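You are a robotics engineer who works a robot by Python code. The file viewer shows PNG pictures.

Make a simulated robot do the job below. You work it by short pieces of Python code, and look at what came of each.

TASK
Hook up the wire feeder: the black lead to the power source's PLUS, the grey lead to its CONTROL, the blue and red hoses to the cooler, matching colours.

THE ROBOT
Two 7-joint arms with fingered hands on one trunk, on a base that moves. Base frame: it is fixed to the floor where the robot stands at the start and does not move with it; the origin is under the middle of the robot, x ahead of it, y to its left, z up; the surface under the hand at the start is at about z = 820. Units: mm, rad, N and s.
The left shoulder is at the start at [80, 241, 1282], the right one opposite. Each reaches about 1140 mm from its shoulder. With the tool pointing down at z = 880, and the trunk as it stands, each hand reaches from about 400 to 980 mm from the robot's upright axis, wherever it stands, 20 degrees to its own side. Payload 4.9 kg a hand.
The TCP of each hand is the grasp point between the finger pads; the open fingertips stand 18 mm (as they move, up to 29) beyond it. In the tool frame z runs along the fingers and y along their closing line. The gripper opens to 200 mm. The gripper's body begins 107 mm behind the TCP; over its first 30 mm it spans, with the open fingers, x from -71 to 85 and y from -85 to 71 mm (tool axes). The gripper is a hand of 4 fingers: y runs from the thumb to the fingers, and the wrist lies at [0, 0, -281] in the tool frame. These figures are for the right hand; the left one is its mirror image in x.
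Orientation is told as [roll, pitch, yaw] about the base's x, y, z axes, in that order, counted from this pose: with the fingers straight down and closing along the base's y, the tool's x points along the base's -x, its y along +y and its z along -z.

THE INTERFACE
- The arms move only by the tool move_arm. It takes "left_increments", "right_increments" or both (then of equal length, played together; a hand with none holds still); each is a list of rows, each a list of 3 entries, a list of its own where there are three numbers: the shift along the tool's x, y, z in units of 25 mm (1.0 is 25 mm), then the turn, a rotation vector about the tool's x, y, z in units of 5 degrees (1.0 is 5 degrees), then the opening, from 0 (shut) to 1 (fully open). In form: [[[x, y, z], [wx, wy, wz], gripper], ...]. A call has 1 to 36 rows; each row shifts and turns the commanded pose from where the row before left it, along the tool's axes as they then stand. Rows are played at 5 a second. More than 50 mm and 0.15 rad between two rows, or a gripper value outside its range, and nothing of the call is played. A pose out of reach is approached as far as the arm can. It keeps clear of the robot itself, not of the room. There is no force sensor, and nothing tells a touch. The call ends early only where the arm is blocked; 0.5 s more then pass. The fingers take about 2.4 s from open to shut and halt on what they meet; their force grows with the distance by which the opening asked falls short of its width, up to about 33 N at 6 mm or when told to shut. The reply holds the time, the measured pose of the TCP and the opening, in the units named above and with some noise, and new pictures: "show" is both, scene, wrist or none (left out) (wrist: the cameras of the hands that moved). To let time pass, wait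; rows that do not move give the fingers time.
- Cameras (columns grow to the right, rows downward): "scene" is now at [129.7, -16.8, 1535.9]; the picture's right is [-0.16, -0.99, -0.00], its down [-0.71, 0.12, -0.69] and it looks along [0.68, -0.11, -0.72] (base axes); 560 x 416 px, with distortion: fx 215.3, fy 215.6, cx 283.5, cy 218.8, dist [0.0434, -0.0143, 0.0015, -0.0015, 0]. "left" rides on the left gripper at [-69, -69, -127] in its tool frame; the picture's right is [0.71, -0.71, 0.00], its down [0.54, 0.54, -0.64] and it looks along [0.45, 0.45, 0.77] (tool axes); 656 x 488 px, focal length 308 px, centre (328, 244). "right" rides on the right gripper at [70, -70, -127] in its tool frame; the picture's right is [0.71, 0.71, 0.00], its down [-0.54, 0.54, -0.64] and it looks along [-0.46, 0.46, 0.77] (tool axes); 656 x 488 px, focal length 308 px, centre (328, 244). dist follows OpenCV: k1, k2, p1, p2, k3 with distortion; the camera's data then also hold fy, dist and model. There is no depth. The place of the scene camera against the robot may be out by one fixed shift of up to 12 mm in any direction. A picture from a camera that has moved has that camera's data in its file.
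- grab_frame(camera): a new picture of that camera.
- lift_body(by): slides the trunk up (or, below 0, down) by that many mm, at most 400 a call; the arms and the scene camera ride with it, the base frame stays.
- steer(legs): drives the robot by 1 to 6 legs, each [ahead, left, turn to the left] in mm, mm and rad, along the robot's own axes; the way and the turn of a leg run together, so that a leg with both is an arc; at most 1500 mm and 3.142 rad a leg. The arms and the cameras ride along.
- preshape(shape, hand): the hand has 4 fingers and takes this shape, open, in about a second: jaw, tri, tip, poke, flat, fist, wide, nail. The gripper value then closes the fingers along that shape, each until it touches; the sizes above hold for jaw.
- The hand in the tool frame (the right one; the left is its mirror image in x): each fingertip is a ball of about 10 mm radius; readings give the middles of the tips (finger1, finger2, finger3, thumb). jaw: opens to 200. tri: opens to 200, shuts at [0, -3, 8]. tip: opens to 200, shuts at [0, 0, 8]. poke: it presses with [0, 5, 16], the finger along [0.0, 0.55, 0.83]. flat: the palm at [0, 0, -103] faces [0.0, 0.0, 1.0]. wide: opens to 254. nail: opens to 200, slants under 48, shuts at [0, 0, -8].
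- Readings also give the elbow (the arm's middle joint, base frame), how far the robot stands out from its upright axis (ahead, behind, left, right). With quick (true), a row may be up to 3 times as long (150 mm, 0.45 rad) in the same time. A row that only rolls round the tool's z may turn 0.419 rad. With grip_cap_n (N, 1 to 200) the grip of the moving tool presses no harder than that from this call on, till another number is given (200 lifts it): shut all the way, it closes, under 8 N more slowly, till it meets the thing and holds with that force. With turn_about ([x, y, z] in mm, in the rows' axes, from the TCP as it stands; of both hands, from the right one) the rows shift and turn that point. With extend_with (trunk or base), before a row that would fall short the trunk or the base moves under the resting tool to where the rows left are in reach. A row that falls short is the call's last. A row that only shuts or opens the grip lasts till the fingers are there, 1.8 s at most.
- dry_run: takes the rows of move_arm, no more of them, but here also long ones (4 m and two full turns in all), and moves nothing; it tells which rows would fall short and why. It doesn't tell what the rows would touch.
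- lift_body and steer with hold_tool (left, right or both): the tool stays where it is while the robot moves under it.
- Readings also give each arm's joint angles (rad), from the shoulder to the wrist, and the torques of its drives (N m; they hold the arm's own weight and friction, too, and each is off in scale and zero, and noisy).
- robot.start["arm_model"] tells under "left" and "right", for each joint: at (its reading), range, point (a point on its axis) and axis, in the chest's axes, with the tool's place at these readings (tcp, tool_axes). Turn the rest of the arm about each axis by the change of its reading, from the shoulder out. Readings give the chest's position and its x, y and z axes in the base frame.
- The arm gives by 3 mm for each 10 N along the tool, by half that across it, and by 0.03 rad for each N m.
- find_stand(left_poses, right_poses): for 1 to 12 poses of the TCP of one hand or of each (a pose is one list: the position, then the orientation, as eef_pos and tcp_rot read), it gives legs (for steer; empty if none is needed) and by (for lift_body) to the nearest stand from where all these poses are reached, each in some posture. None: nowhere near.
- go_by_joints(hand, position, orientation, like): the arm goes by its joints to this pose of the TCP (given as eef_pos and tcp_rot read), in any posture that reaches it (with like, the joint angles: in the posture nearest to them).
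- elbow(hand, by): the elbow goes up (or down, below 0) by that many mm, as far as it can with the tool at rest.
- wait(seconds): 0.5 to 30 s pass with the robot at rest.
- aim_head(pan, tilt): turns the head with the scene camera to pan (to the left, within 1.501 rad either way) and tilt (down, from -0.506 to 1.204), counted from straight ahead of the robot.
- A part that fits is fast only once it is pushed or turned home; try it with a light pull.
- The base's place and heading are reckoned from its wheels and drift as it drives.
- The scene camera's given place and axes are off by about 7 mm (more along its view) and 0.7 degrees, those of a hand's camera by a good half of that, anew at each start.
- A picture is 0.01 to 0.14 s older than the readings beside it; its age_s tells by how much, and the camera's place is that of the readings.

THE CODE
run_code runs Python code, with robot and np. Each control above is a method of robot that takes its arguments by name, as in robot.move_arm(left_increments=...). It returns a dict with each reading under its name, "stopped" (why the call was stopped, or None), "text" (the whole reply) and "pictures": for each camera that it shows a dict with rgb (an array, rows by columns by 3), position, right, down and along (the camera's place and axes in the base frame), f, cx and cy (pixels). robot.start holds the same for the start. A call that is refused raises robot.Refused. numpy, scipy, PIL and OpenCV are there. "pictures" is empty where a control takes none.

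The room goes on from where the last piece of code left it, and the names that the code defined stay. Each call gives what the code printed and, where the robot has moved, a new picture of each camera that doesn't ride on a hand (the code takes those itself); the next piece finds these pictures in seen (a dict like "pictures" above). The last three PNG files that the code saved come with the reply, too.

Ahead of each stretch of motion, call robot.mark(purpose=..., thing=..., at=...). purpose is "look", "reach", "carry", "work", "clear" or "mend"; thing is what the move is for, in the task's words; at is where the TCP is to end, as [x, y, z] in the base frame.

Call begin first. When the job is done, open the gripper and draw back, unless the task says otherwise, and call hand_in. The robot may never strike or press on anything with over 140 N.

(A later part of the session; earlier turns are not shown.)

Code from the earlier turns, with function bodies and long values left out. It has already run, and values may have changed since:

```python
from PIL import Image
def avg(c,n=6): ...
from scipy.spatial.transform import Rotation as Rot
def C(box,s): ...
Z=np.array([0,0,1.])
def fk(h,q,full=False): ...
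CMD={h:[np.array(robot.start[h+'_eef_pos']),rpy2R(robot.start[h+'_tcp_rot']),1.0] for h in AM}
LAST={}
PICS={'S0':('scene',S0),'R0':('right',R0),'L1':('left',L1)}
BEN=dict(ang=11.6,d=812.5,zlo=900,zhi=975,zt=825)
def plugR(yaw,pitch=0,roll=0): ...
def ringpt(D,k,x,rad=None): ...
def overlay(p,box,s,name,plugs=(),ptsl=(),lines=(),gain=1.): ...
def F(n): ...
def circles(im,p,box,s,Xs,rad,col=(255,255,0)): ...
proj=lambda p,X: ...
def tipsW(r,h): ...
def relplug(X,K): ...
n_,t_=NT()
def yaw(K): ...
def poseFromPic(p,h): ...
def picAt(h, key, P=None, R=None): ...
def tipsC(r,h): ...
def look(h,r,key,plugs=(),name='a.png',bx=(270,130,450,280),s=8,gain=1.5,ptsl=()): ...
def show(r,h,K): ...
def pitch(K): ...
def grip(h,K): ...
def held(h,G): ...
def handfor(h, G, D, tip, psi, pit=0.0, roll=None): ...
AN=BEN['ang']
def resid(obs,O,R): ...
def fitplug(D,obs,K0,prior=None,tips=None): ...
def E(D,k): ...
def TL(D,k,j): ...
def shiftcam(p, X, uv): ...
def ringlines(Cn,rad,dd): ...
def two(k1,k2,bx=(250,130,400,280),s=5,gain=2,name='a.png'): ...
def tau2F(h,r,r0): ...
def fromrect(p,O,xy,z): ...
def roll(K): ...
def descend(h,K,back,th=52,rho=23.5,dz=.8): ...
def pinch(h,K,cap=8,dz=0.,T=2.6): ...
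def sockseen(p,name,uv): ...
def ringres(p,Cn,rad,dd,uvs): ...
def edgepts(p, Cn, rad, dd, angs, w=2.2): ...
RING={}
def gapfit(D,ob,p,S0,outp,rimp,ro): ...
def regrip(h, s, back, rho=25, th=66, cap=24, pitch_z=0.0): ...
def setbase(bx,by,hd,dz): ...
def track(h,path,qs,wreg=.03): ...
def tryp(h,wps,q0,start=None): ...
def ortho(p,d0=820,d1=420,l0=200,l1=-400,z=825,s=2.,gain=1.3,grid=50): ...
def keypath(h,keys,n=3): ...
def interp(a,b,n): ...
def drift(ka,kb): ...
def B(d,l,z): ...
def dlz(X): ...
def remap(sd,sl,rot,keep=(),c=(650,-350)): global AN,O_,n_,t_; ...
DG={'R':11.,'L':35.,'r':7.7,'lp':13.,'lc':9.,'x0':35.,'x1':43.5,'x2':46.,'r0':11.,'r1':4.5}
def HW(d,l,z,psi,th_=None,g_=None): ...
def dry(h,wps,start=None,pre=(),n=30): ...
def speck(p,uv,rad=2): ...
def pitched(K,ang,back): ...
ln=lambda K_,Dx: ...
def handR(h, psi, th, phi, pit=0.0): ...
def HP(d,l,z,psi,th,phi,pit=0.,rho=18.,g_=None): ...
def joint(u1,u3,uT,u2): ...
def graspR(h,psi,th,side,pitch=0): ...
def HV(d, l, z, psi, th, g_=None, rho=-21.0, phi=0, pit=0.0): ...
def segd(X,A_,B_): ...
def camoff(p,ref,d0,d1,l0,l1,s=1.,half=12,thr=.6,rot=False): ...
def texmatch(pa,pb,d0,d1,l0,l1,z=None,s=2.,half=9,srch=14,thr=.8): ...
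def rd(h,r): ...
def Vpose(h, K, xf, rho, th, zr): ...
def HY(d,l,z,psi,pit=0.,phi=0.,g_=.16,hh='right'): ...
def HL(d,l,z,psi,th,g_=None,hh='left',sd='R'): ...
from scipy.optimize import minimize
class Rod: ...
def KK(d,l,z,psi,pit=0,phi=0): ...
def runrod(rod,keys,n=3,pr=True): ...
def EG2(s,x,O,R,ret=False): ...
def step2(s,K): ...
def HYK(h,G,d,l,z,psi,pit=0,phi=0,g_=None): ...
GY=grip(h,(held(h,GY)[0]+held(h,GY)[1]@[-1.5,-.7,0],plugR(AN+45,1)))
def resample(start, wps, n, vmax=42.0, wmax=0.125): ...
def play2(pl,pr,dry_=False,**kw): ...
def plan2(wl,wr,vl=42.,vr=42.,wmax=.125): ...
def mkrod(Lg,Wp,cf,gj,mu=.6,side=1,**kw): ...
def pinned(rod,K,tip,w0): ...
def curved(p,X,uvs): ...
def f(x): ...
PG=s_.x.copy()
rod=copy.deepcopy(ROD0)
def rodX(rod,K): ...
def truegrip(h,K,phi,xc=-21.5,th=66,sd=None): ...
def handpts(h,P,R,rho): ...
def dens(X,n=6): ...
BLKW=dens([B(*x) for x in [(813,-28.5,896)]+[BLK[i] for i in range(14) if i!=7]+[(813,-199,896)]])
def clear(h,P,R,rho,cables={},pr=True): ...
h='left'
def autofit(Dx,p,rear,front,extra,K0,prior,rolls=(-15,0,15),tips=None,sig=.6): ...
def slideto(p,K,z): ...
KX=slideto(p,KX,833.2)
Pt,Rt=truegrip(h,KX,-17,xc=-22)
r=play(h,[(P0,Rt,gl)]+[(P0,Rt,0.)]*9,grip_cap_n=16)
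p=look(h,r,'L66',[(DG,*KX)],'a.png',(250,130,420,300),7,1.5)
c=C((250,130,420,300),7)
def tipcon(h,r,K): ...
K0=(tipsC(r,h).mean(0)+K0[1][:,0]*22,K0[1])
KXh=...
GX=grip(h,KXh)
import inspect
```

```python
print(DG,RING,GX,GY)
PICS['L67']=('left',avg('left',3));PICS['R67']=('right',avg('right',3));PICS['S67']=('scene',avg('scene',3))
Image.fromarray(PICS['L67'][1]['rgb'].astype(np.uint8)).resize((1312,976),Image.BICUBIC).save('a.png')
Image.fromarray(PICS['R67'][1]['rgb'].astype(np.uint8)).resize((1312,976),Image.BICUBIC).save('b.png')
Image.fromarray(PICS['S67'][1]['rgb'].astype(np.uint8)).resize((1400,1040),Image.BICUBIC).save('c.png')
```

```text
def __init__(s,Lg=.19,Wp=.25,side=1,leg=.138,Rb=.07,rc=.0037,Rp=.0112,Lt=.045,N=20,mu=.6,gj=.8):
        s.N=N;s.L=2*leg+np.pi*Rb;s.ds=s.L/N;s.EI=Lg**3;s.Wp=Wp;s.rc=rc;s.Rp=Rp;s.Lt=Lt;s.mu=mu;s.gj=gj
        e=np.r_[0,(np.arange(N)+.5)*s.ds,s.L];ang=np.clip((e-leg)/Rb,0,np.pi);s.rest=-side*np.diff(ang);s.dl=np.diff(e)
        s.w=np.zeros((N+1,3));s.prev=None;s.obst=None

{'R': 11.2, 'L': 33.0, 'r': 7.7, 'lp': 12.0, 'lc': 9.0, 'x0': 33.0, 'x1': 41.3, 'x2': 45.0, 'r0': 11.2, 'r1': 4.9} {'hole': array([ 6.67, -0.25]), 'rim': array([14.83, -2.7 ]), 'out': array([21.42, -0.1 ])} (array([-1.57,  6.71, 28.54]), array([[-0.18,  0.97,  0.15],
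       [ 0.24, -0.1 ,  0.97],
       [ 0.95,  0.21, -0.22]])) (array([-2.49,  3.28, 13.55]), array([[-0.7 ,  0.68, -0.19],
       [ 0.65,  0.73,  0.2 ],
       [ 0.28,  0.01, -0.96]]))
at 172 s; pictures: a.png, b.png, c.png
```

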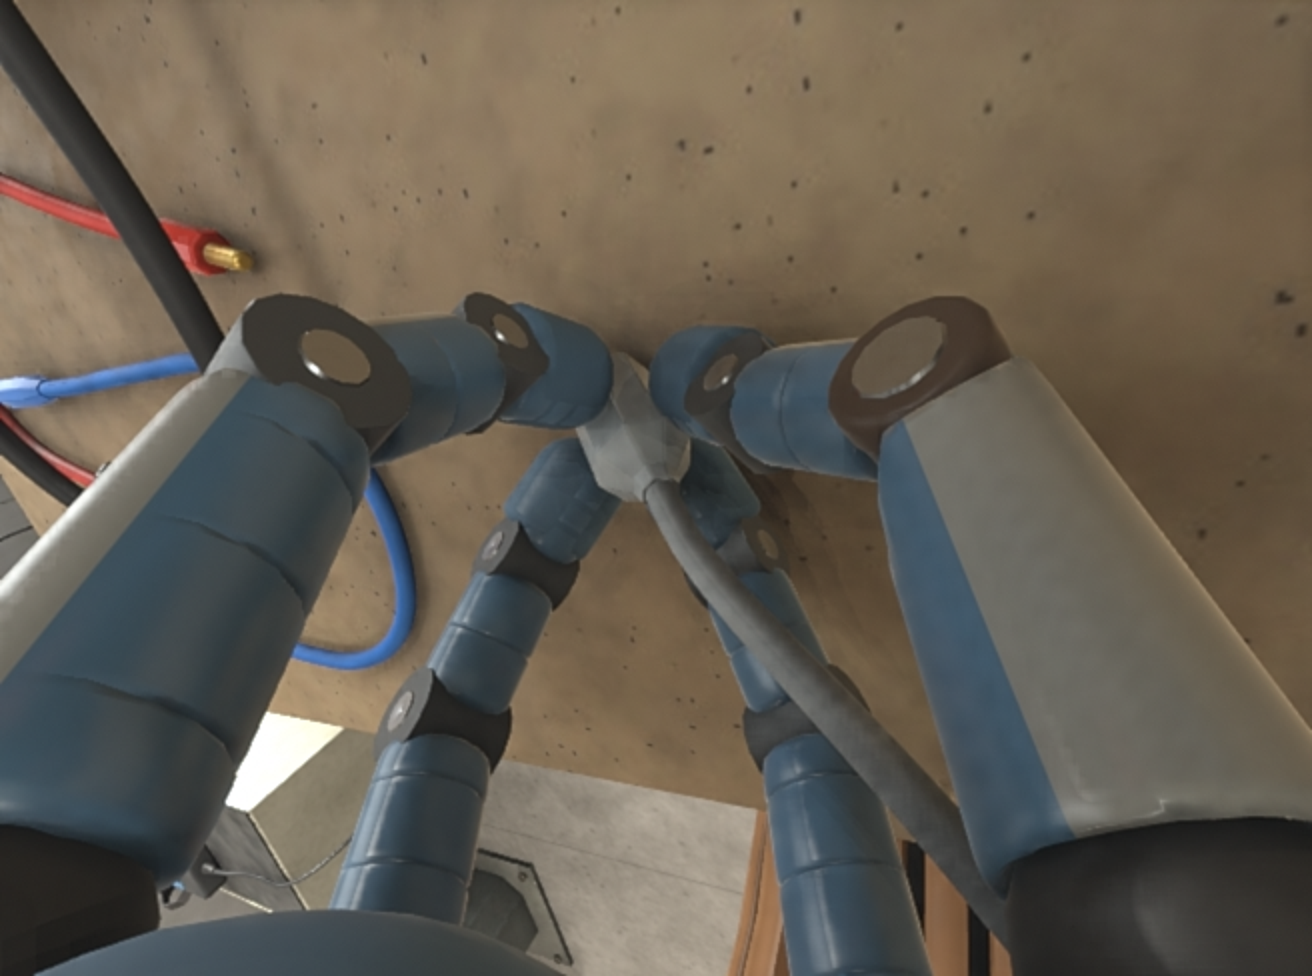

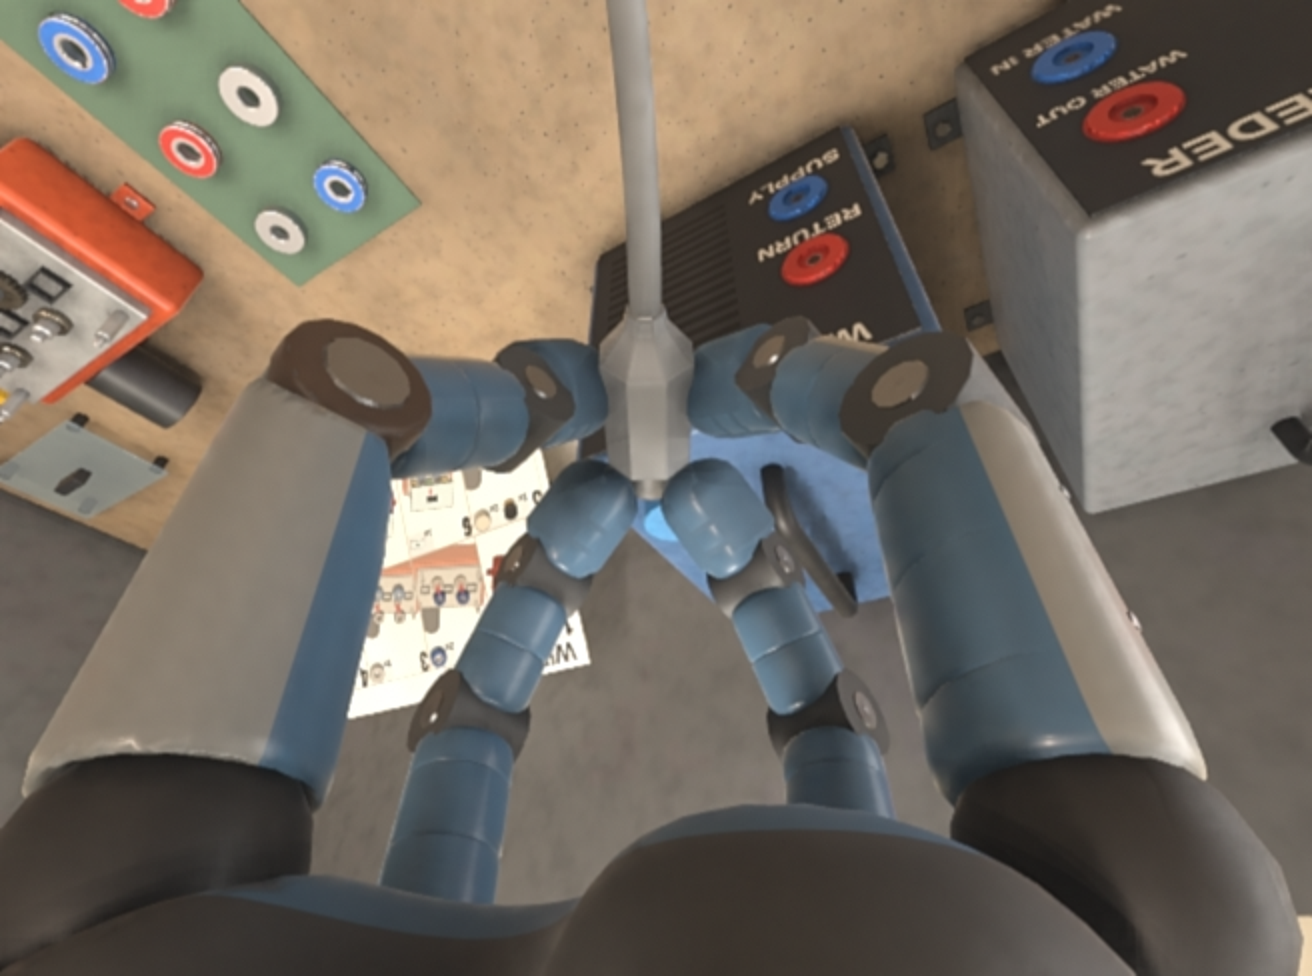

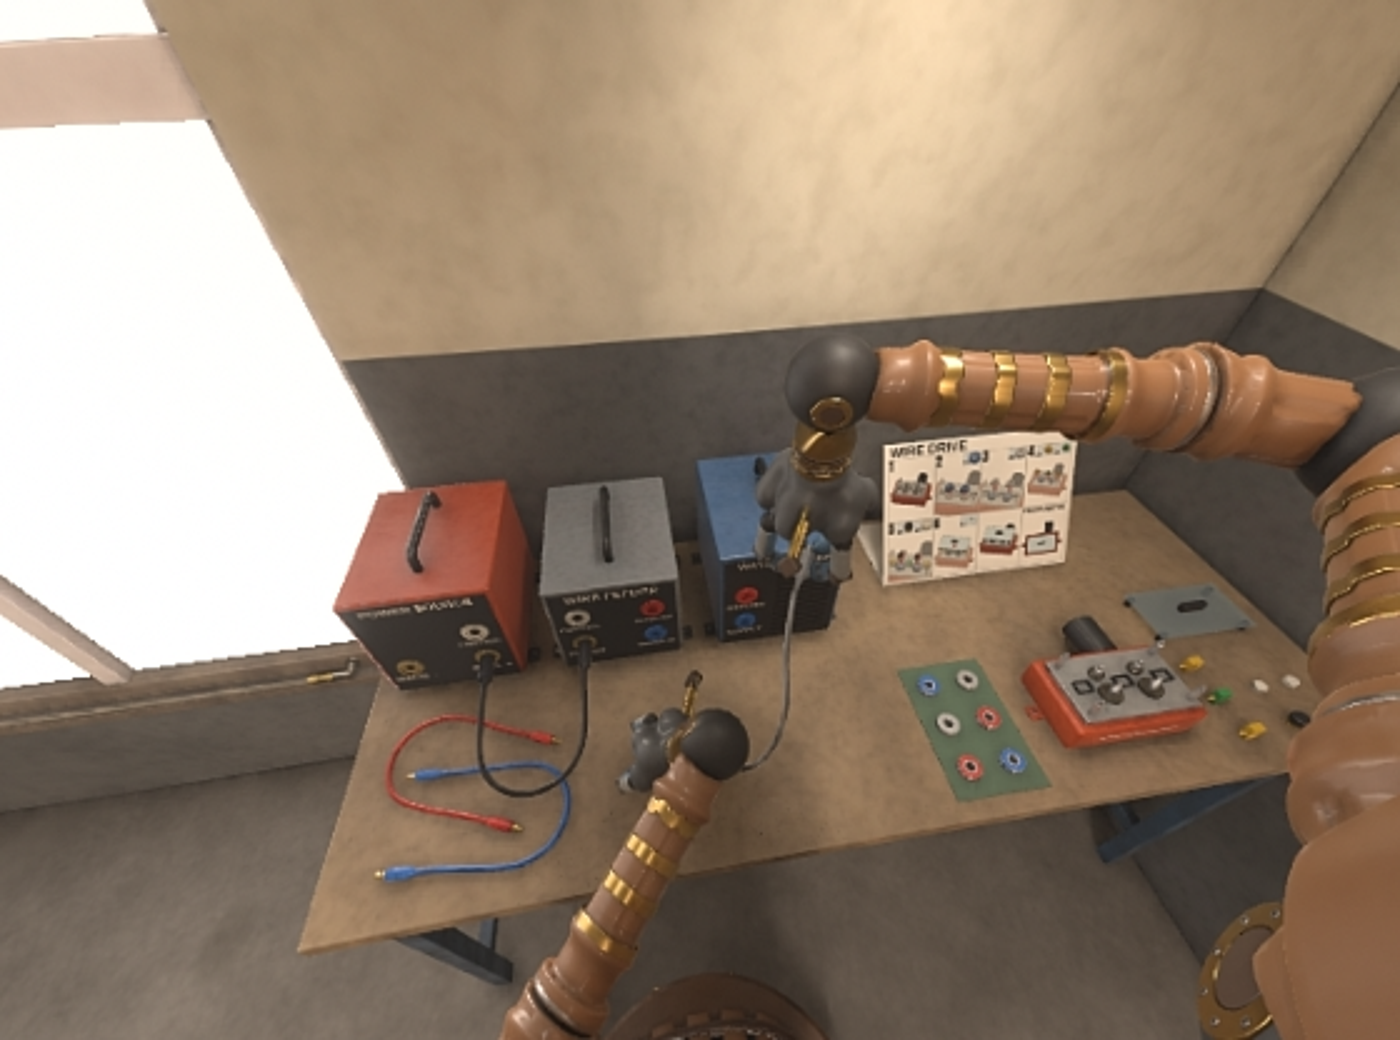

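```python
h='left';p=picAt(h,'L67');bx=(275,160,385,280);s=9
im1=overlay(p,bx,s,None,gain=1.6);r=LAST['r']
im1.save('a.png')
KX=held(h,GX);im2=circles(overlay(p,bx,s,None,[(DG,*KX)],gain=1.6),p,bx,s,tipsC(r,h),10);im2.save('b.png')
print(r[h+'_fingertips'],r[h+'_grip_width']);tipcon(h,r,KX)
```

```text
[[-21.5, 0.3, 7.4], [0.1, 18.7, 6.8], [16.1, 0.1, 7.3], [-1.1, -19.9, 6.4]] 21.9
  tips x [-18.2 -18.2 -25.  -27.6] radial [23.5 17.  13.5 20.9]
at 172 s; pictures: a.png, b.png
```

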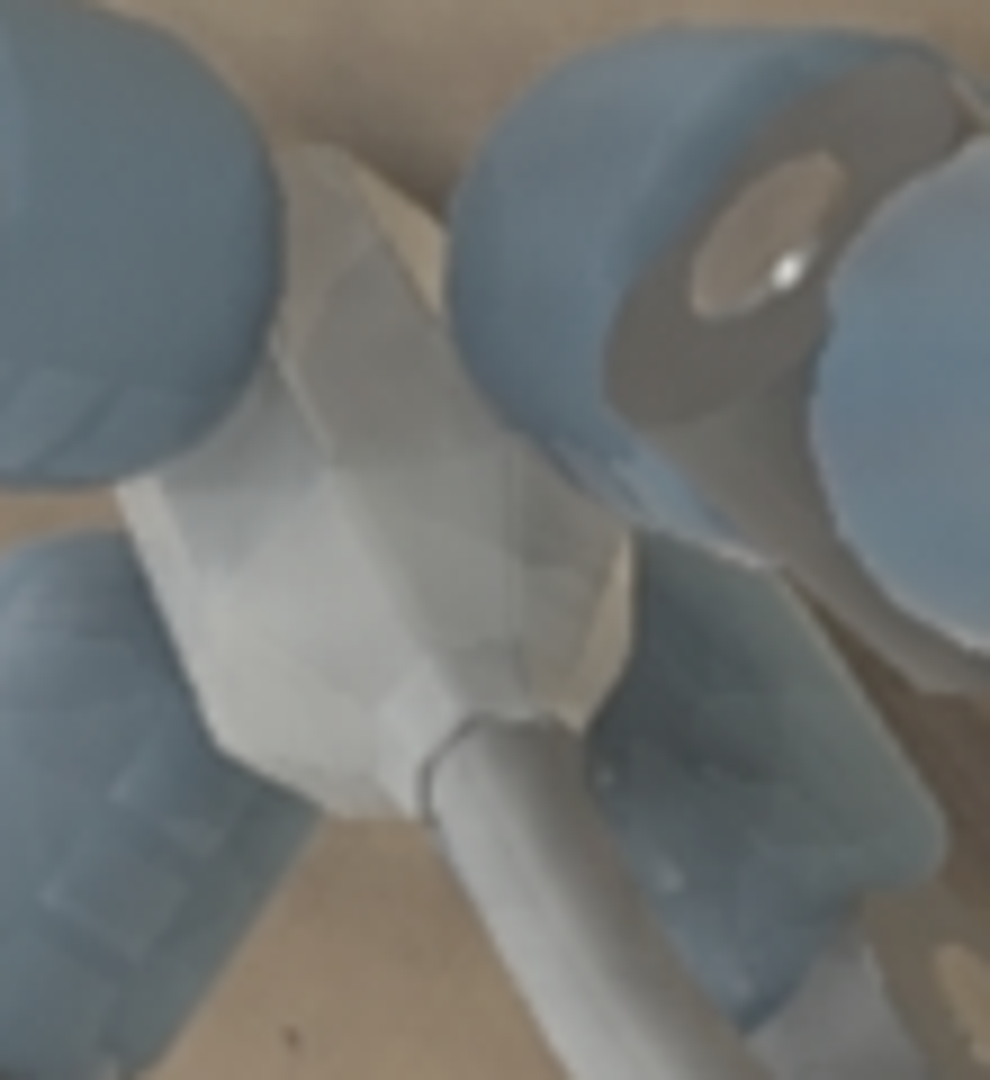

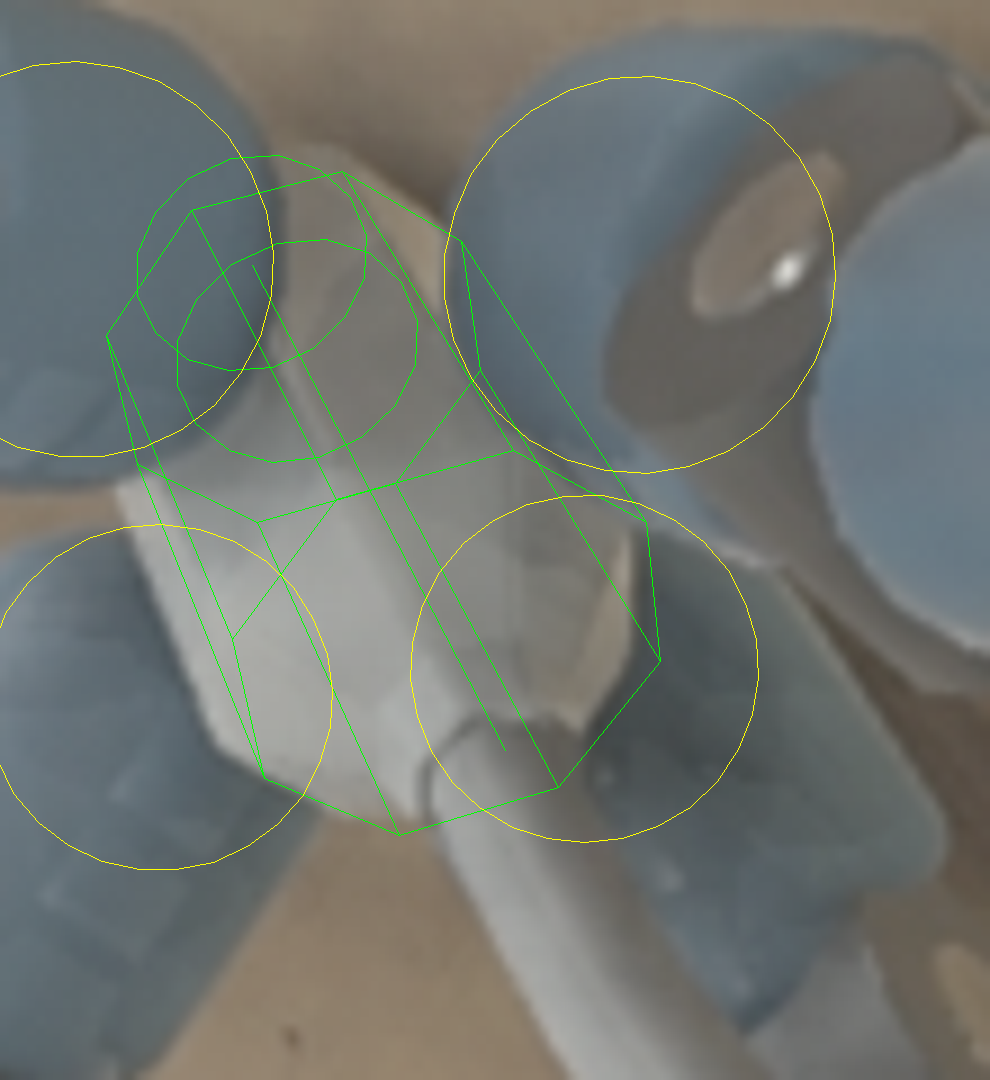

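```python
c=C(bx,s)
rear=[c(335,472),c(505,455),c(634,532),c(630,660),c(222,745),c(335,818),c(205,592)]
front=[c(338,147)]
K0=(KX[0]+CMD[h][1]@np.array([-1.5,-1.5,0]),KX[1])
K1=autofit(DG,p,rear,front,[(p,np.array([-45.,0,0]),c(508,780),1.)],K0,[6,6,6,12,12,12],rolls=(-15,0,15))
tipcon(h,r,K1);print(grip(h,K1))
circles(overlay(p,bx,s,None,[(DG,*K1)],lines=ln(K1,DG),gain=1.6),p,bx,s,tipsC(r,h),10).save('b.png')
```

```text
fit d [ 1.51  1.12  1.47  1.15  0.88 -0.56] sd [0.98 0.66 0.43 0.7  0.62 0.67] res [  0.6  -0.2  -0.4   3.3   0.7  -1.9   0.8  -2.6   3.4  -0.8   5.8   3.4 -15.1 -10.1   4.    6.4   0.5   2.3] yaw,pitch 70.2 -46.8
  at [ 600.2 -279.8  831.3] head 57.0 pitch -46.8 roll -68.1
  tips x [-19.3 -19.8 -26.5 -28.7] radial [23.6 16.9 13.5 21.1]
(array([-2.04,  6.88, 29.89]), array([[-0.19,  0.97,  0.12],
       [ 0.23, -0.08,  0.97],
       [ 0.96,  0.21, -0.21]]))
at 172 s; pictures: b.png
```

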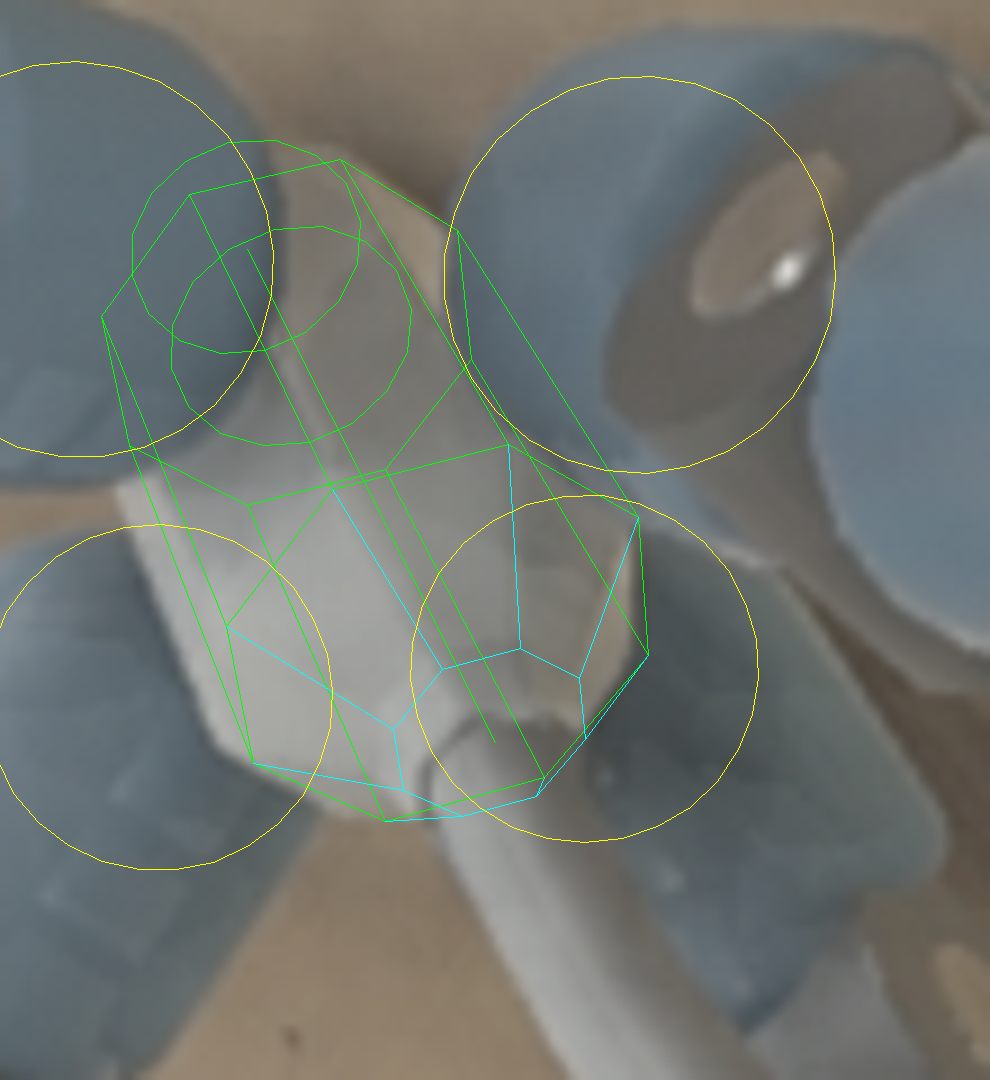

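```python
U=np.array([proj(p,K1[0]+K1[1]@ringpt(DG,k,-33)) for k in range(8)]);print(((U-bx[:2]+.5)*s).round())
ka=int(np.linalg.norm(U-c(335,472),axis=1).argmin());kb=int(np.linalg.norm(U-c(505,455),axis=1).argmin());sg=1 if (kb-ka)%8==1 else -1
pts={0:(335,472),1:(505,455),2:(634,532),3:(630,660),5:(345,818),6:(222,745),7:(205,592)}
ob=[(p,ringpt(DG,ka+sg*j,-33),c(*uv),.6 if j not in(5,7) else 1.2) for j,uv in pts.items()]
ob+=[(p,ringpt(DG,ka+sg*1,0),c(338,147),.6),(p,np.array([-45.,0,0]),c(508,785),1.)]
ob+=[(p,E(DG,ka+sg*6),c(118,490),.4),(p,E(DG,ka+sg*6),c(170,620),.4),(p,E(DG,ka+sg*1),c(430,310),.5),(p,E(DG,ka),c(278,350),.6),(p,(ringpt(DG,ka+sg,0),ringpt(DG,ka+2*sg,0)),c(440,220),.5)]
K2=fitplug(DG,ob,K1,prior=[8,8,8,15,15,15]);tipcon(h,r,K2);print(grip(h,K2),dlz(K2[0]))
circles(overlay(p,bx,s,None,[(DG,*K2)],lines=ln(K2,DG),gain=1.6),p,bx,s,tipsC(r,h),10).save('b.png')
```

```text
[[386. 822.]
 [545. 778.]
 [648. 656.]
 [638. 518.]
 [509. 445.]
 [333. 490.]
 [226. 626.]
 [253. 763.]]
fit d [-1.22 -2.8  -0.6   5.72  0.65 -1.61] sd [0.85 0.48 0.31 0.57 0.41 0.64] res [-0.1  0.7  1.6 -1.9 -0.5 -0.6 -1.1  1.6  0.  -0.1 -0.1  0.6  0.6  1.3 -0.4 -0.7 -1.2 -0.3  0.8  0.4  0.8 -1.  -0.7] yaw,pitch 68.4 -45.6
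  tips x [-17.5 -18.7 -25.8 -27.2] radial [21.2 16.9 15.6 20.8]
(array([-4.61,  6.24, 28.25]), array([[-0.22,  0.98,  0.02],
       [ 0.22,  0.03,  0.98],
       [ 0.95,  0.22, -0.22]])) [ 602.04 -279.92  833.78]
at 172 s; pictures: b.png
```

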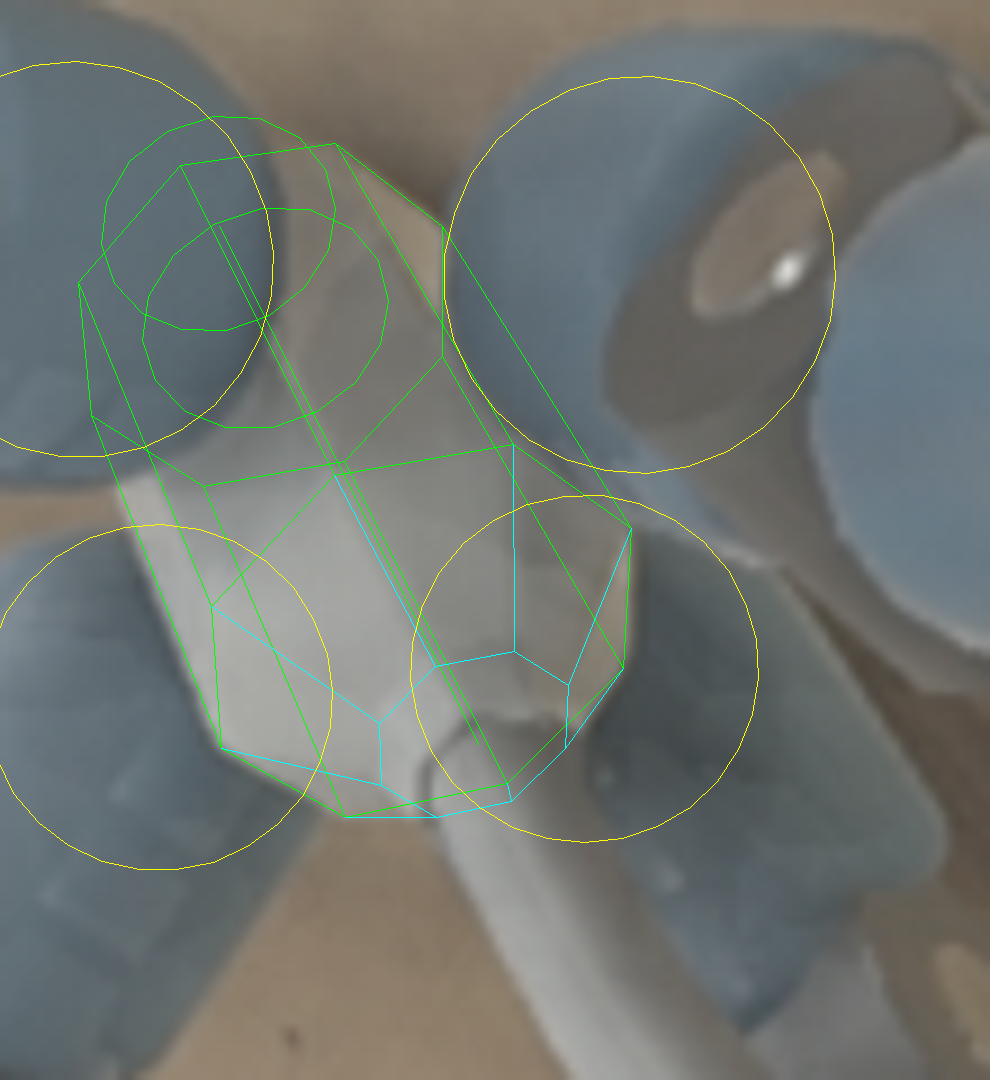

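```python
GX=grip('left',K2);KX=K2;KY=held('right',GY)
print('Y',dlz(KY[0]),yaw(KY)-AN,pitch(KY),roll(KY))
rod0=mkrod(*PG,mu=.42,side=1)
tipX=KX[0]+KX[1][:,0]*12
pinned(rod0,KY,tipX,rod.w);print(rod0.info(),rod0.Fy)
KXr=rodX(rod0,KY);print('model X',dlz(KXr[0]),yaw(KXr)-AN,pitch(KXr),roll(KXr))
print('meas X',dlz(KX[0]),yaw(KX)-AN,pitch(KX),roll(KX))
Rr=plugR(yaw(KX),pitch(KX),roll(KXr));GXr=grip('left',(KX[0],Rr));print(GXr)
# plug roll when the hand is in the standard attitude
for phi in (-40,-20,0,20,40):
    Rh=handR('left',0,72,phi);Kq=(0,Rh@GXr[1]);print(phi,yaw(Kq)-AN,pitch(Kq),roll(Kq))
ps_=F('S67');overlay(ps_,(220,180,400,360),5,'a.png',lines=list(zip(rod0.X[:-1],rod0.X[1:])))
print(CMD['left'][1].T@np.c_[n_,t_,Z])
```

```text
Y [ 685. -545. 1205.] -32.000000000000014 -2.9999999999999982 3.1805546814635168e-15
X shoulder [ 602. -281.  836.] head 59 pitch -43  apex [ 498. -449. 1045.]  M/w(roll,pitch,yaw) [-0.01 -0.08 -0.  ] [-0.03  0.06 -0.62]
model X [ 602.33 -280.52  836.38] 58.92467370338595 -43.467074801823166 -56.763789415919774
meas X [ 602.04 -279.92  833.78] 55.220862792982516 -45.62541364895289 -63.6903743959465
(array([-4.61,  6.24, 28.25]), array([[-0.22,  0.97, -0.09],
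       [ 0.22,  0.14,  0.97],
       [ 0.95,  0.19, -0.24]]))
-40 -0.11087189429515831 -0.12993548150262055 -78.01373256680915
-20 -0.05974489791360149 -0.1600198165186794 -58.01369027897401
0 -0.0014116874105827293 -0.17080337341279217 -38.013608953145024
20 0.057091796186458765 -0.16098546707766254 -18.013526642741773
40 0.10870907164393806 -0.1317503085231769 1.9865181381137895
[[-0.81 -0.37 -0.45]
 [-0.47  0.87  0.13]
 [ 0.34  0.32 -0.88]]
at 172 s; pictures: a.png
```

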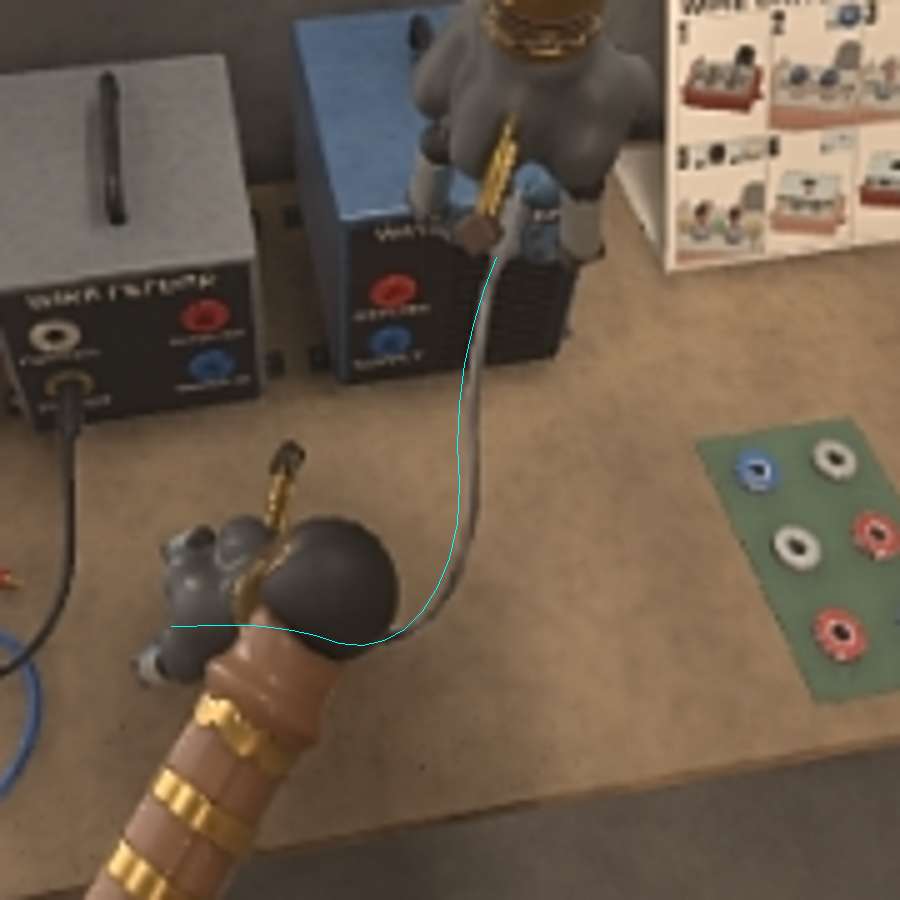

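```python
import time
def scan(key,tips,side=-1,P=None,mk=None):
    out=[]
    K=KK(*key);w=np.zeros((21,3))
    for d,l in tips:
        rd=mk() if mk else mkrod(*(P or PG),mu=.42,side=side)
        pinned(rd,K,B(d,l,828),w);w=rd.w
        Kf=rodX(rd,K);Nz=rd.prev[1].sum();Fh=np.hypot(*rd.Fy[:2])
        cl=np.linalg.norm(dens(rd.X,3)[:,None]-BLKW[None],axis=2).min()-8.5
        print((d,l),'Y',dlz(Kf[0]).round(),'head %.0f pitch %.0f roll %.0f'%(yaw(Kf)-AN,pitch(Kf),roll(Kf)),'N %.2f Fh %.2f ratio %.2f'%(Nz,Fh,Fh/max(Nz,1e-3)),'apex',dlz(rd.X[10]).round(),'black %.0f'%cl,rd.M.round(3));out.append(rd)
    return out
t0=time.time()
for ro in (-38,-78):
    print('socket, roll',ro);scan((813,-28.5,971,0,0,ro),[(740,-260),(700,-300),(660,-330),(620,-340),(740,-330)])
print(time.time()-t0)
```

```text
socket, roll -38
(740, -260) Y [ 730. -253.  832.] head -37 pitch 1 roll 36 N 0.31 Fh 0.05 ratio 0.17 apex [570. -41. 850.] black 24 [ 0.02 -0.04 -0.04]
(700, -300) Y [ 693. -291.  832.] head -51 pitch 1 roll 37 N 0.32 Fh 0.01 ratio 0.04 apex [571. -47. 848.] black 18 [ 0.02 -0.05 -0.04]
(660, -330) Y [ 655. -319.  832.] head -64 pitch 1 roll 38 N 0.33 Fh 0.03 ratio 0.08 apex [573. -54. 846.] black 12 [ 0.02 -0.05 -0.03]
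(620, -340) Y [ 617. -328.  832.] head -73 pitch 1 roll 39 N 0.33 Fh 0.04 ratio 0.13 apex [572. -53. 845.] black 12 [ 0.02 -0.05 -0.03]
(740, -330) Y [ 732. -321.  832.] head -49 pitch 1 roll 39 N 0.32 Fh 0.07 ratio 0.23 apex [585. -85. 845.] black -6 [ 0.02 -0.06 -0.03]
socket, roll -78
(740, -260) Y [ 730. -253.  832.] head -34 pitch 1 roll 30 N 0.27 Fh 0.05 ratio 0.20 apex [575. -44. 840.] black 12 [ 0.03 -0.02 -0.07]
(700, -300) Y [ 692. -291.  832.] head -48 pitch 0 roll 32 N 0.28 Fh 0.03 ratio 0.11 apex [576. -50. 838.] black 7 [ 0.03 -0.02 -0.07]
(660, -330) Y [ 654. -320.  832.] head -61 pitch 0 roll 34 N 0.30 Fh 0.04 ratio 0.14 apex [576. -57. 838.] black 1 [ 0.03 -0.03 -0.06]
(620, -340) Y [ 616. -329.  832.] head -70 pitch -0 roll 36 N 0.31 Fh 0.05 ratio 0.15 apex [575. -56. 837.] black 1 [ 0.03 -0.03 -0.06]
(740, -330) Y [ 732. -321.  832.] head -46 pitch 0 roll 35 N 0.29 Fh 0.09 ratio 0.30 apex [587. -88. 838.] black -1 [ 0.03 -0.04 -0.06]
1.1811933517456055
at 172 s; pictures: none, as the robot has not moved
```

```python
for key in [(700,-110,1200,25,-5,-20),(720,-100,1180,20,-20,-20),(720,-100,1190,30,-15,0),(740,-90,1170,20,-30,-10)]:
    print(key);scan(key,[(610,-370),(650,-370),(610,-330),(570,-370)])
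```

```text
(700, -110, 1200, 25, -5, -20)
(610, -370) Y [ 605. -362.  836.] head -59 pitch -42 roll 64 N 0.10 Fh 0.04 ratio 0.41 apex [ 508. -182. 1037.] black 109 [ 0.02 -0.09 -0.03]
(650, -370) Y [ 644. -363.  836.] head -51 pitch -41 roll 67 N 0.07 Fh 0.07 ratio 1.10 apex [ 520. -194. 1033.] black 102 [ 0.02 -0.09 -0.02]
(610, -330) Y [ 604. -324.  836.] head -47 pitch -45 roll 66 N 0.16 Fh 0.03 ratio 0.21 apex [ 492. -172. 1049.] black 99 [ 0.02 -0.07 -0.03]
(570, -370) Y [ 567. -362.  836.] head -69 pitch -43 roll 61 N 0.12 Fh 0.03 ratio 0.28 apex [ 501. -171. 1040.] black 115 [ 0.02 -0.08 -0.03]
(720, -100, 1180, 20, -20, -20)
(610, -370) Y [ 607. -362.  837.] head -65 pitch -46 roll 57 N 0.02 Fh 0.10 ratio 5.21 apex [ 525. -181. 1046.] black 107 [ 0.02 -0.1  -0.02]
(650, -370) Y [ 645. -363.  839.] head -56 pitch -44 roll 60 N 0.00 Fh 0.13 ratio 127.22 apex [ 535. -192. 1043.] black 100 [ 0.02 -0.1  -0.01]
(610, -330) Y [ 605. -324.  837.] head -54 pitch -49 roll 59 N 0.09 Fh 0.03 ratio 0.32 apex [ 508. -168. 1058.] black 94 [ 0.02 -0.09 -0.03]
(570, -370) Y [ 568. -362.  837.] head -76 pitch -46 roll 54 N 0.03 Fh 0.10 ratio 3.05 apex [ 518. -172. 1048.] black 113 [ 0.02 -0.1  -0.02]
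(720, -100, 1190, 30, -15, 0)
(610, -370) Y [ 607. -363.  837.] head -64 pitch -48 roll 49 N 0.07 Fh 0.08 ratio 1.17 apex [ 521. -199. 1059.] black 114 [ 0.01 -0.09  0.  ]
(650, -370) Y [ 645. -363.  837.] head -55 pitch -47 roll 53 N 0.04 Fh 0.10 ratio 2.35 apex [ 533. -210. 1054.] black 107 [ 0.01 -0.1   0.01]
(610, -330) Y [ 605. -324.  837.] head -51 pitch -53 roll 53 N 0.14 Fh 0.05 ratio 0.34 apex [ 506. -191. 1071.] black 101 [ 0.02 -0.08 -0.  ]
(570, -370) Y [ 568. -362.  837.] head -75 pitch -49 roll 44 N 0.08 Fh 0.08 ratio 1.02 apex [ 514. -189. 1061.] black 121 [ 0.01 -0.09 -0.  ]
(740, -90, 1170, 20, -30, -10)
(610, -370) Y [ 607. -362.  850.] head -72 pitch -47 roll 45 N 0.00 Fh 0.14 ratio 138.23 apex [ 539. -183. 1066.] black 109 [ 0.02 -0.11  0.  ]
(650, -370) Y [ 646. -363.  854.] head -61 pitch -45 roll 49 N 0.00 Fh 0.14 ratio 140.86 apex [ 546. -192. 1065.] black 106 [ 0.02 -0.11  0.01]
(610, -330) Y [ 607. -324.  838.] head -64 pitch -54 roll 47 N 0.04 Fh 0.08 ratio 2.11 apex [ 530. -171. 1071.] black 89 [ 0.02 -0.1  -0.  ]
(570, -370) Y [ 569. -362.  850.] head -83 pitch -47 roll 42 N 0.00 Fh 0.15 ratio 145.88 apex [ 532. -174. 1067.] black 116 [ 0.02 -0.11 -0.  ]
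at 172 s; pictures: none, as the robot has not moved
```

```python
def clamp(rod,K,Kf,w0=None):
    # both plugs held: K the rod's own plug, Kf the other one (frames as rodX gives them)
    s=rod;O,R=K[0]/1000,K[1];Of=Kf[0]/1000;mk=np.array([[0,0,0],[-.04,0,0],[-.02,.03,0]]);tg=Of+mk@Kf[1].T
    Kk=s.EI*np.array([s.gj,1,1])/s.dl[:,None];zt=BEN['zt']/1000
    def f(x,ret=False):
        w=x.reshape(-1,3);P,pl,Fs=s.shape(w,O,R);Fm=Fs[-1];Rf=np.c_[-Fm[:,0],-Fm[:,1],Fm[:,2]];Q=pl[2]+mk@Rf.T;X=np.r_[P,Q]
        m=np.r_[np.full(s.N+1,s.ds),0,0,0];m[[0,s.N]]*=.5;pen=np.maximum(zt+s.rc-X[:,2],0);pen[-3:]=0;kc=200.
        E=.5*(Kk*w*w).sum()+(m*X[:,2]).sum()+.5*kc*(pen**2).sum()+.5*600*((Q-tg)**2).sum();G=np.zeros_like(X);G[:,2]=m-kc*pen;G[-3:]+=600*(Q-tg)
        Fc=np.cumsum(G[::-1],0)[::-1];Mc=np.cumsum(np.cross(X,G)[::-1],0)[::-1]
        T=Mc[:s.N+1]-np.cross(X[:s.N+1],Fc[:s.N+1]);v=w+np.c_[np.zeros((s.N+1,2)),s.rest]
        t=np.einsum('nji,nj->ni',np.array(Fs),T);a=np.linalg.norm(v,axis=1)[:,None]+1e-6;c=np.cross(v,t);g=t+(1-np.cos(a))/a**2*c+(a-np.sin(a))/a**3*np.cross(v,c)
        if ret: return P*1000,R.T@(-(Mc[0]-np.cross(O-R[:,0]*.02,Fc[0]))),-Fc[0],Rf.T@np.cross(Q-(Of-Kf[1][:,0]*.02),G[-3:]).sum(0),G[-3:].sum(0)
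        return E*100,(g+Kk*w).ravel()*100
    s.w=minimize(f,(s.w if w0 is None else w0).ravel(),jac=True,method='L-BFGS-B',options=dict(maxiter=900,maxcor=30,ftol=1e-13)).x.reshape(-1,3)
    s.C,s.M,s.F,s.M2,s.F2=f(s.w.ravel(),True);return s
def armpts(h,q):
    J=fk(h,q,True)[2];return dens(np.array([J[1],J[3],J[5]]),8)
def mind(A,Bq): return np.linalg.norm(np.array(A)[:,None]-np.array(Bq)[None],axis=2).min()
def hh_clear(pl,pr,rho=15):
    Xl,rl=handpts('left',pl[0],pl[1],rho);Xr,rr=handpts('right',pr[0],pr[1],rho);return (np.linalg.norm(Xl[:,None]-Xr[None],axis=2)-rl[:,None]-rr[None]).min()
for key in [(715,-120,1195,15,-10,-20),(720,-130,1200,20,-10,-10),(720,-110,1195,10,-10,-20)]:
    print(key);rs=scan(key,[(620,-350),(600,-350),(620,-330),(590,-330)])
    pl=HYK('left',GXr,*key);tl=track('left',[pl[:2]]*4,np.array(LAST['r']['left_joint angles']))[-1];print('  left q',tl[0].round(2),'margin %.2f err %.1f'%tl[1:3],'elbow',dlz(tl[3]).round())
    for rd in rs[:2]:
        Kf=rodX(rd,KK(*key))
        for phi in (0,20,38):
            Pt,Rt=truegrip('right',Kf,phi,xc=-22,th=66,sd='L');print('  phi',phi,'hands %.0f'%hh_clear(pl,(Pt,Rt)),end=' ');clear('right',Pt,Rt,25,{'grey':dens(rd.X[:17],3),'near':dens(rd.X[16:20],3)})
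```

```text
(715, -120, 1195, 15, -10, -20)
(620, -350) Y [ 615. -343.  836.] head -56 pitch -44 roll 66 N 0.08 Fh 0.05 ratio 0.58 apex [ 514. -171. 1043.] black 97 [ 0.02 -0.09 -0.02]
(600, -350) Y [ 596. -343.  837.] head -60 pitch -44 roll 64 N 0.09 Fh 0.04 ratio 0.39 apex [ 509. -165. 1045.] black 101 [ 0.02 -0.09 -0.03]
(620, -330) Y [ 615. -324.  837.] head -50 pitch -45 roll 67 N 0.11 Fh 0.01 ratio 0.13 apex [ 506. -165. 1048.] black 90 [ 0.02 -0.09 -0.03]
(590, -330) Y [ 586. -323.  837.] head -58 pitch -46 roll 64 N 0.13 Fh 0.02 ratio 0.14 apex [ 500. -155. 1052.] black 97 [ 0.02 -0.08 -0.03]
  left q [-0.14 -0.04 -0.29  2.5  -0.7  -1.53  0.9 ] margin 0.06 err 0.1 elbow [ 188. -100. 1032.]
  phi 0 hands 45 {'bench': 11.3, 'box': 132.2, 'grey': 11.4, 'near': 12.9, 'black': 44.2}
  phi 20 hands 70 {'bench': 6.1, 'box': 142.0, 'grey': 9.9, 'near': 12.0, 'black': 50.2}
  phi 38 hands 100 {'bench': 3.7, 'box': 161.2, 'grey': 8.4, 'near': 11.2, 'black': 60.8}
  phi 0 hands 45 {'bench': 11.7, 'box': 140.1, 'grey': 11.1, 'near': 12.7, 'black': 48.2}
  phi 20 hands 71 {'bench': 6.6, 'box': 152.8, 'grey': 9.5, 'near': 11.7, 'black': 54.0}
  phi 38 hands 102 {'bench': 4.2, 'box': 175.2, 'grey': 8.0, 'near': 10.9, 'black': 65.5}
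(720, -130, 1200, 20, -10, -10)
(620, -350) Y [ 615. -344.  837.] head -53 pitch -48 roll 62 N 0.10 Fh 0.03 ratio 0.26 apex [ 512. -190. 1056.] black 106 [ 0.02 -0.09 -0.01]
(600, -350) Y [ 596. -343.  837.] head -58 pitch -49 roll 60 N 0.12 Fh 0.03 ratio 0.25 apex [ 507. -184. 1058.] black 110 [ 0.02 -0.09 -0.02]
(620, -330) Y [ 615. -324.  837.] head -46 pitch -50 roll 64 N 0.13 Fh 0.02 ratio 0.18 apex [ 505. -186. 1062.] black 99 [ 0.02 -0.08 -0.02]
(590, -330) Y [ 586. -324.  837.] head -54 pitch -51 roll 60 N 0.15 Fh 0.04 ratio 0.27 apex [ 498. -177. 1066.] black 106 [ 0.02 -0.08 -0.02]
  left q [-0.13  0.04 -0.41  2.41 -0.89 -1.63  0.84] margin 0.15 err 0.1 elbow [ 222. -109. 1036.]
  phi 0 hands 37 {'bench': 14.4, 'box': 132.2, 'grey': 10.9, 'near': 12.5, 'black': 49.2}
  phi 20 hands 64 {'bench': 9.6, 'box': 138.9, 'grey': 9.0, 'near': 11.4, 'black': 55.6}
  phi 38 hands 95 {'bench': 7.3, 'box': 156.3, 'grey': 7.5, 'near': 10.6, 'black': 66.4}
  phi 0 hands 38 {'bench': 15.0, 'box': 139.5, 'grey': 10.5, 'near': 12.2, 'black': 53.2}
  phi 20 hands 66 {'bench': 10.3, 'box': 149.5, 'grey': 8.6, 'near': 11.1, 'black': 59.6}
  phi 38 hands 98 {'bench': 8.0, 'box': 170.3, 'grey': 6.9, 'near': 10.2, 'black': 71.4}
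(720, -110, 1195, 10, -10, -20)
(620, -350) Y [ 616. -342.  836.] head -62 pitch -42 roll 66 N 0.04 Fh 0.10 ratio 2.68 apex [ 526. -156. 1036.] black 86 [ 0.02 -0.1  -0.02]
(600, -350) Y [ 596. -342.  836.] head -66 pitch -43 roll 65 N 0.05 Fh 0.08 ratio 1.83 apex [ 522. -151. 1038.] black 89 [ 0.02 -0.1  -0.02]
(620, -330) Y [ 615. -323.  836.] head -57 pitch -43 roll 67 N 0.07 Fh 0.05 ratio 0.74 apex [ 518. -147. 1041.] black 79 [ 0.02 -0.09 -0.02]
(590, -330) Y [ 586. -322.  837.] head -64 pitch -44 roll 64 N 0.09 Fh 0.04 ratio 0.44 apex [ 512. -139. 1044.] black 85 [ 0.02 -0.09 -0.03]
  left q [-0.13 -0.07 -0.2   2.54 -0.55 -1.46  0.8 ] margin 0.03 err 0.1 elbow [ 175.  -95. 1032.]
  phi 0 hands 49 {'bench': 10.3, 'box': 120.0, 'grey': 11.2, 'near': 12.7, 'black': 38.7}
  phi 20 hands 71 {'bench': 5.0, 'box': 134.0, 'grey': 9.4, 'near': 11.7, 'black': 46.5}
  phi 38 hands 99 {'bench': 2.5, 'box': 157.1, 'grey': 7.9, 'near': 10.8, 'black': 57.5}
  phi 0 hands 49 {'bench': 10.6, 'box': 128.6, 'grey': 10.9, 'near': 12.5, 'black': 42.5}
  phi 20 hands 72 {'bench': 5.3, 'box': 145.5, 'grey': 9.0, 'near': 11.4, 'black': 50.9}
  phi 38 hands 100 {'bench': 2.8, 'box': 171.4, 'grey': 7.4, 'near': 10.6, 'black': 62.7}
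at 172 s; pictures: none, as the robot has not moved
```

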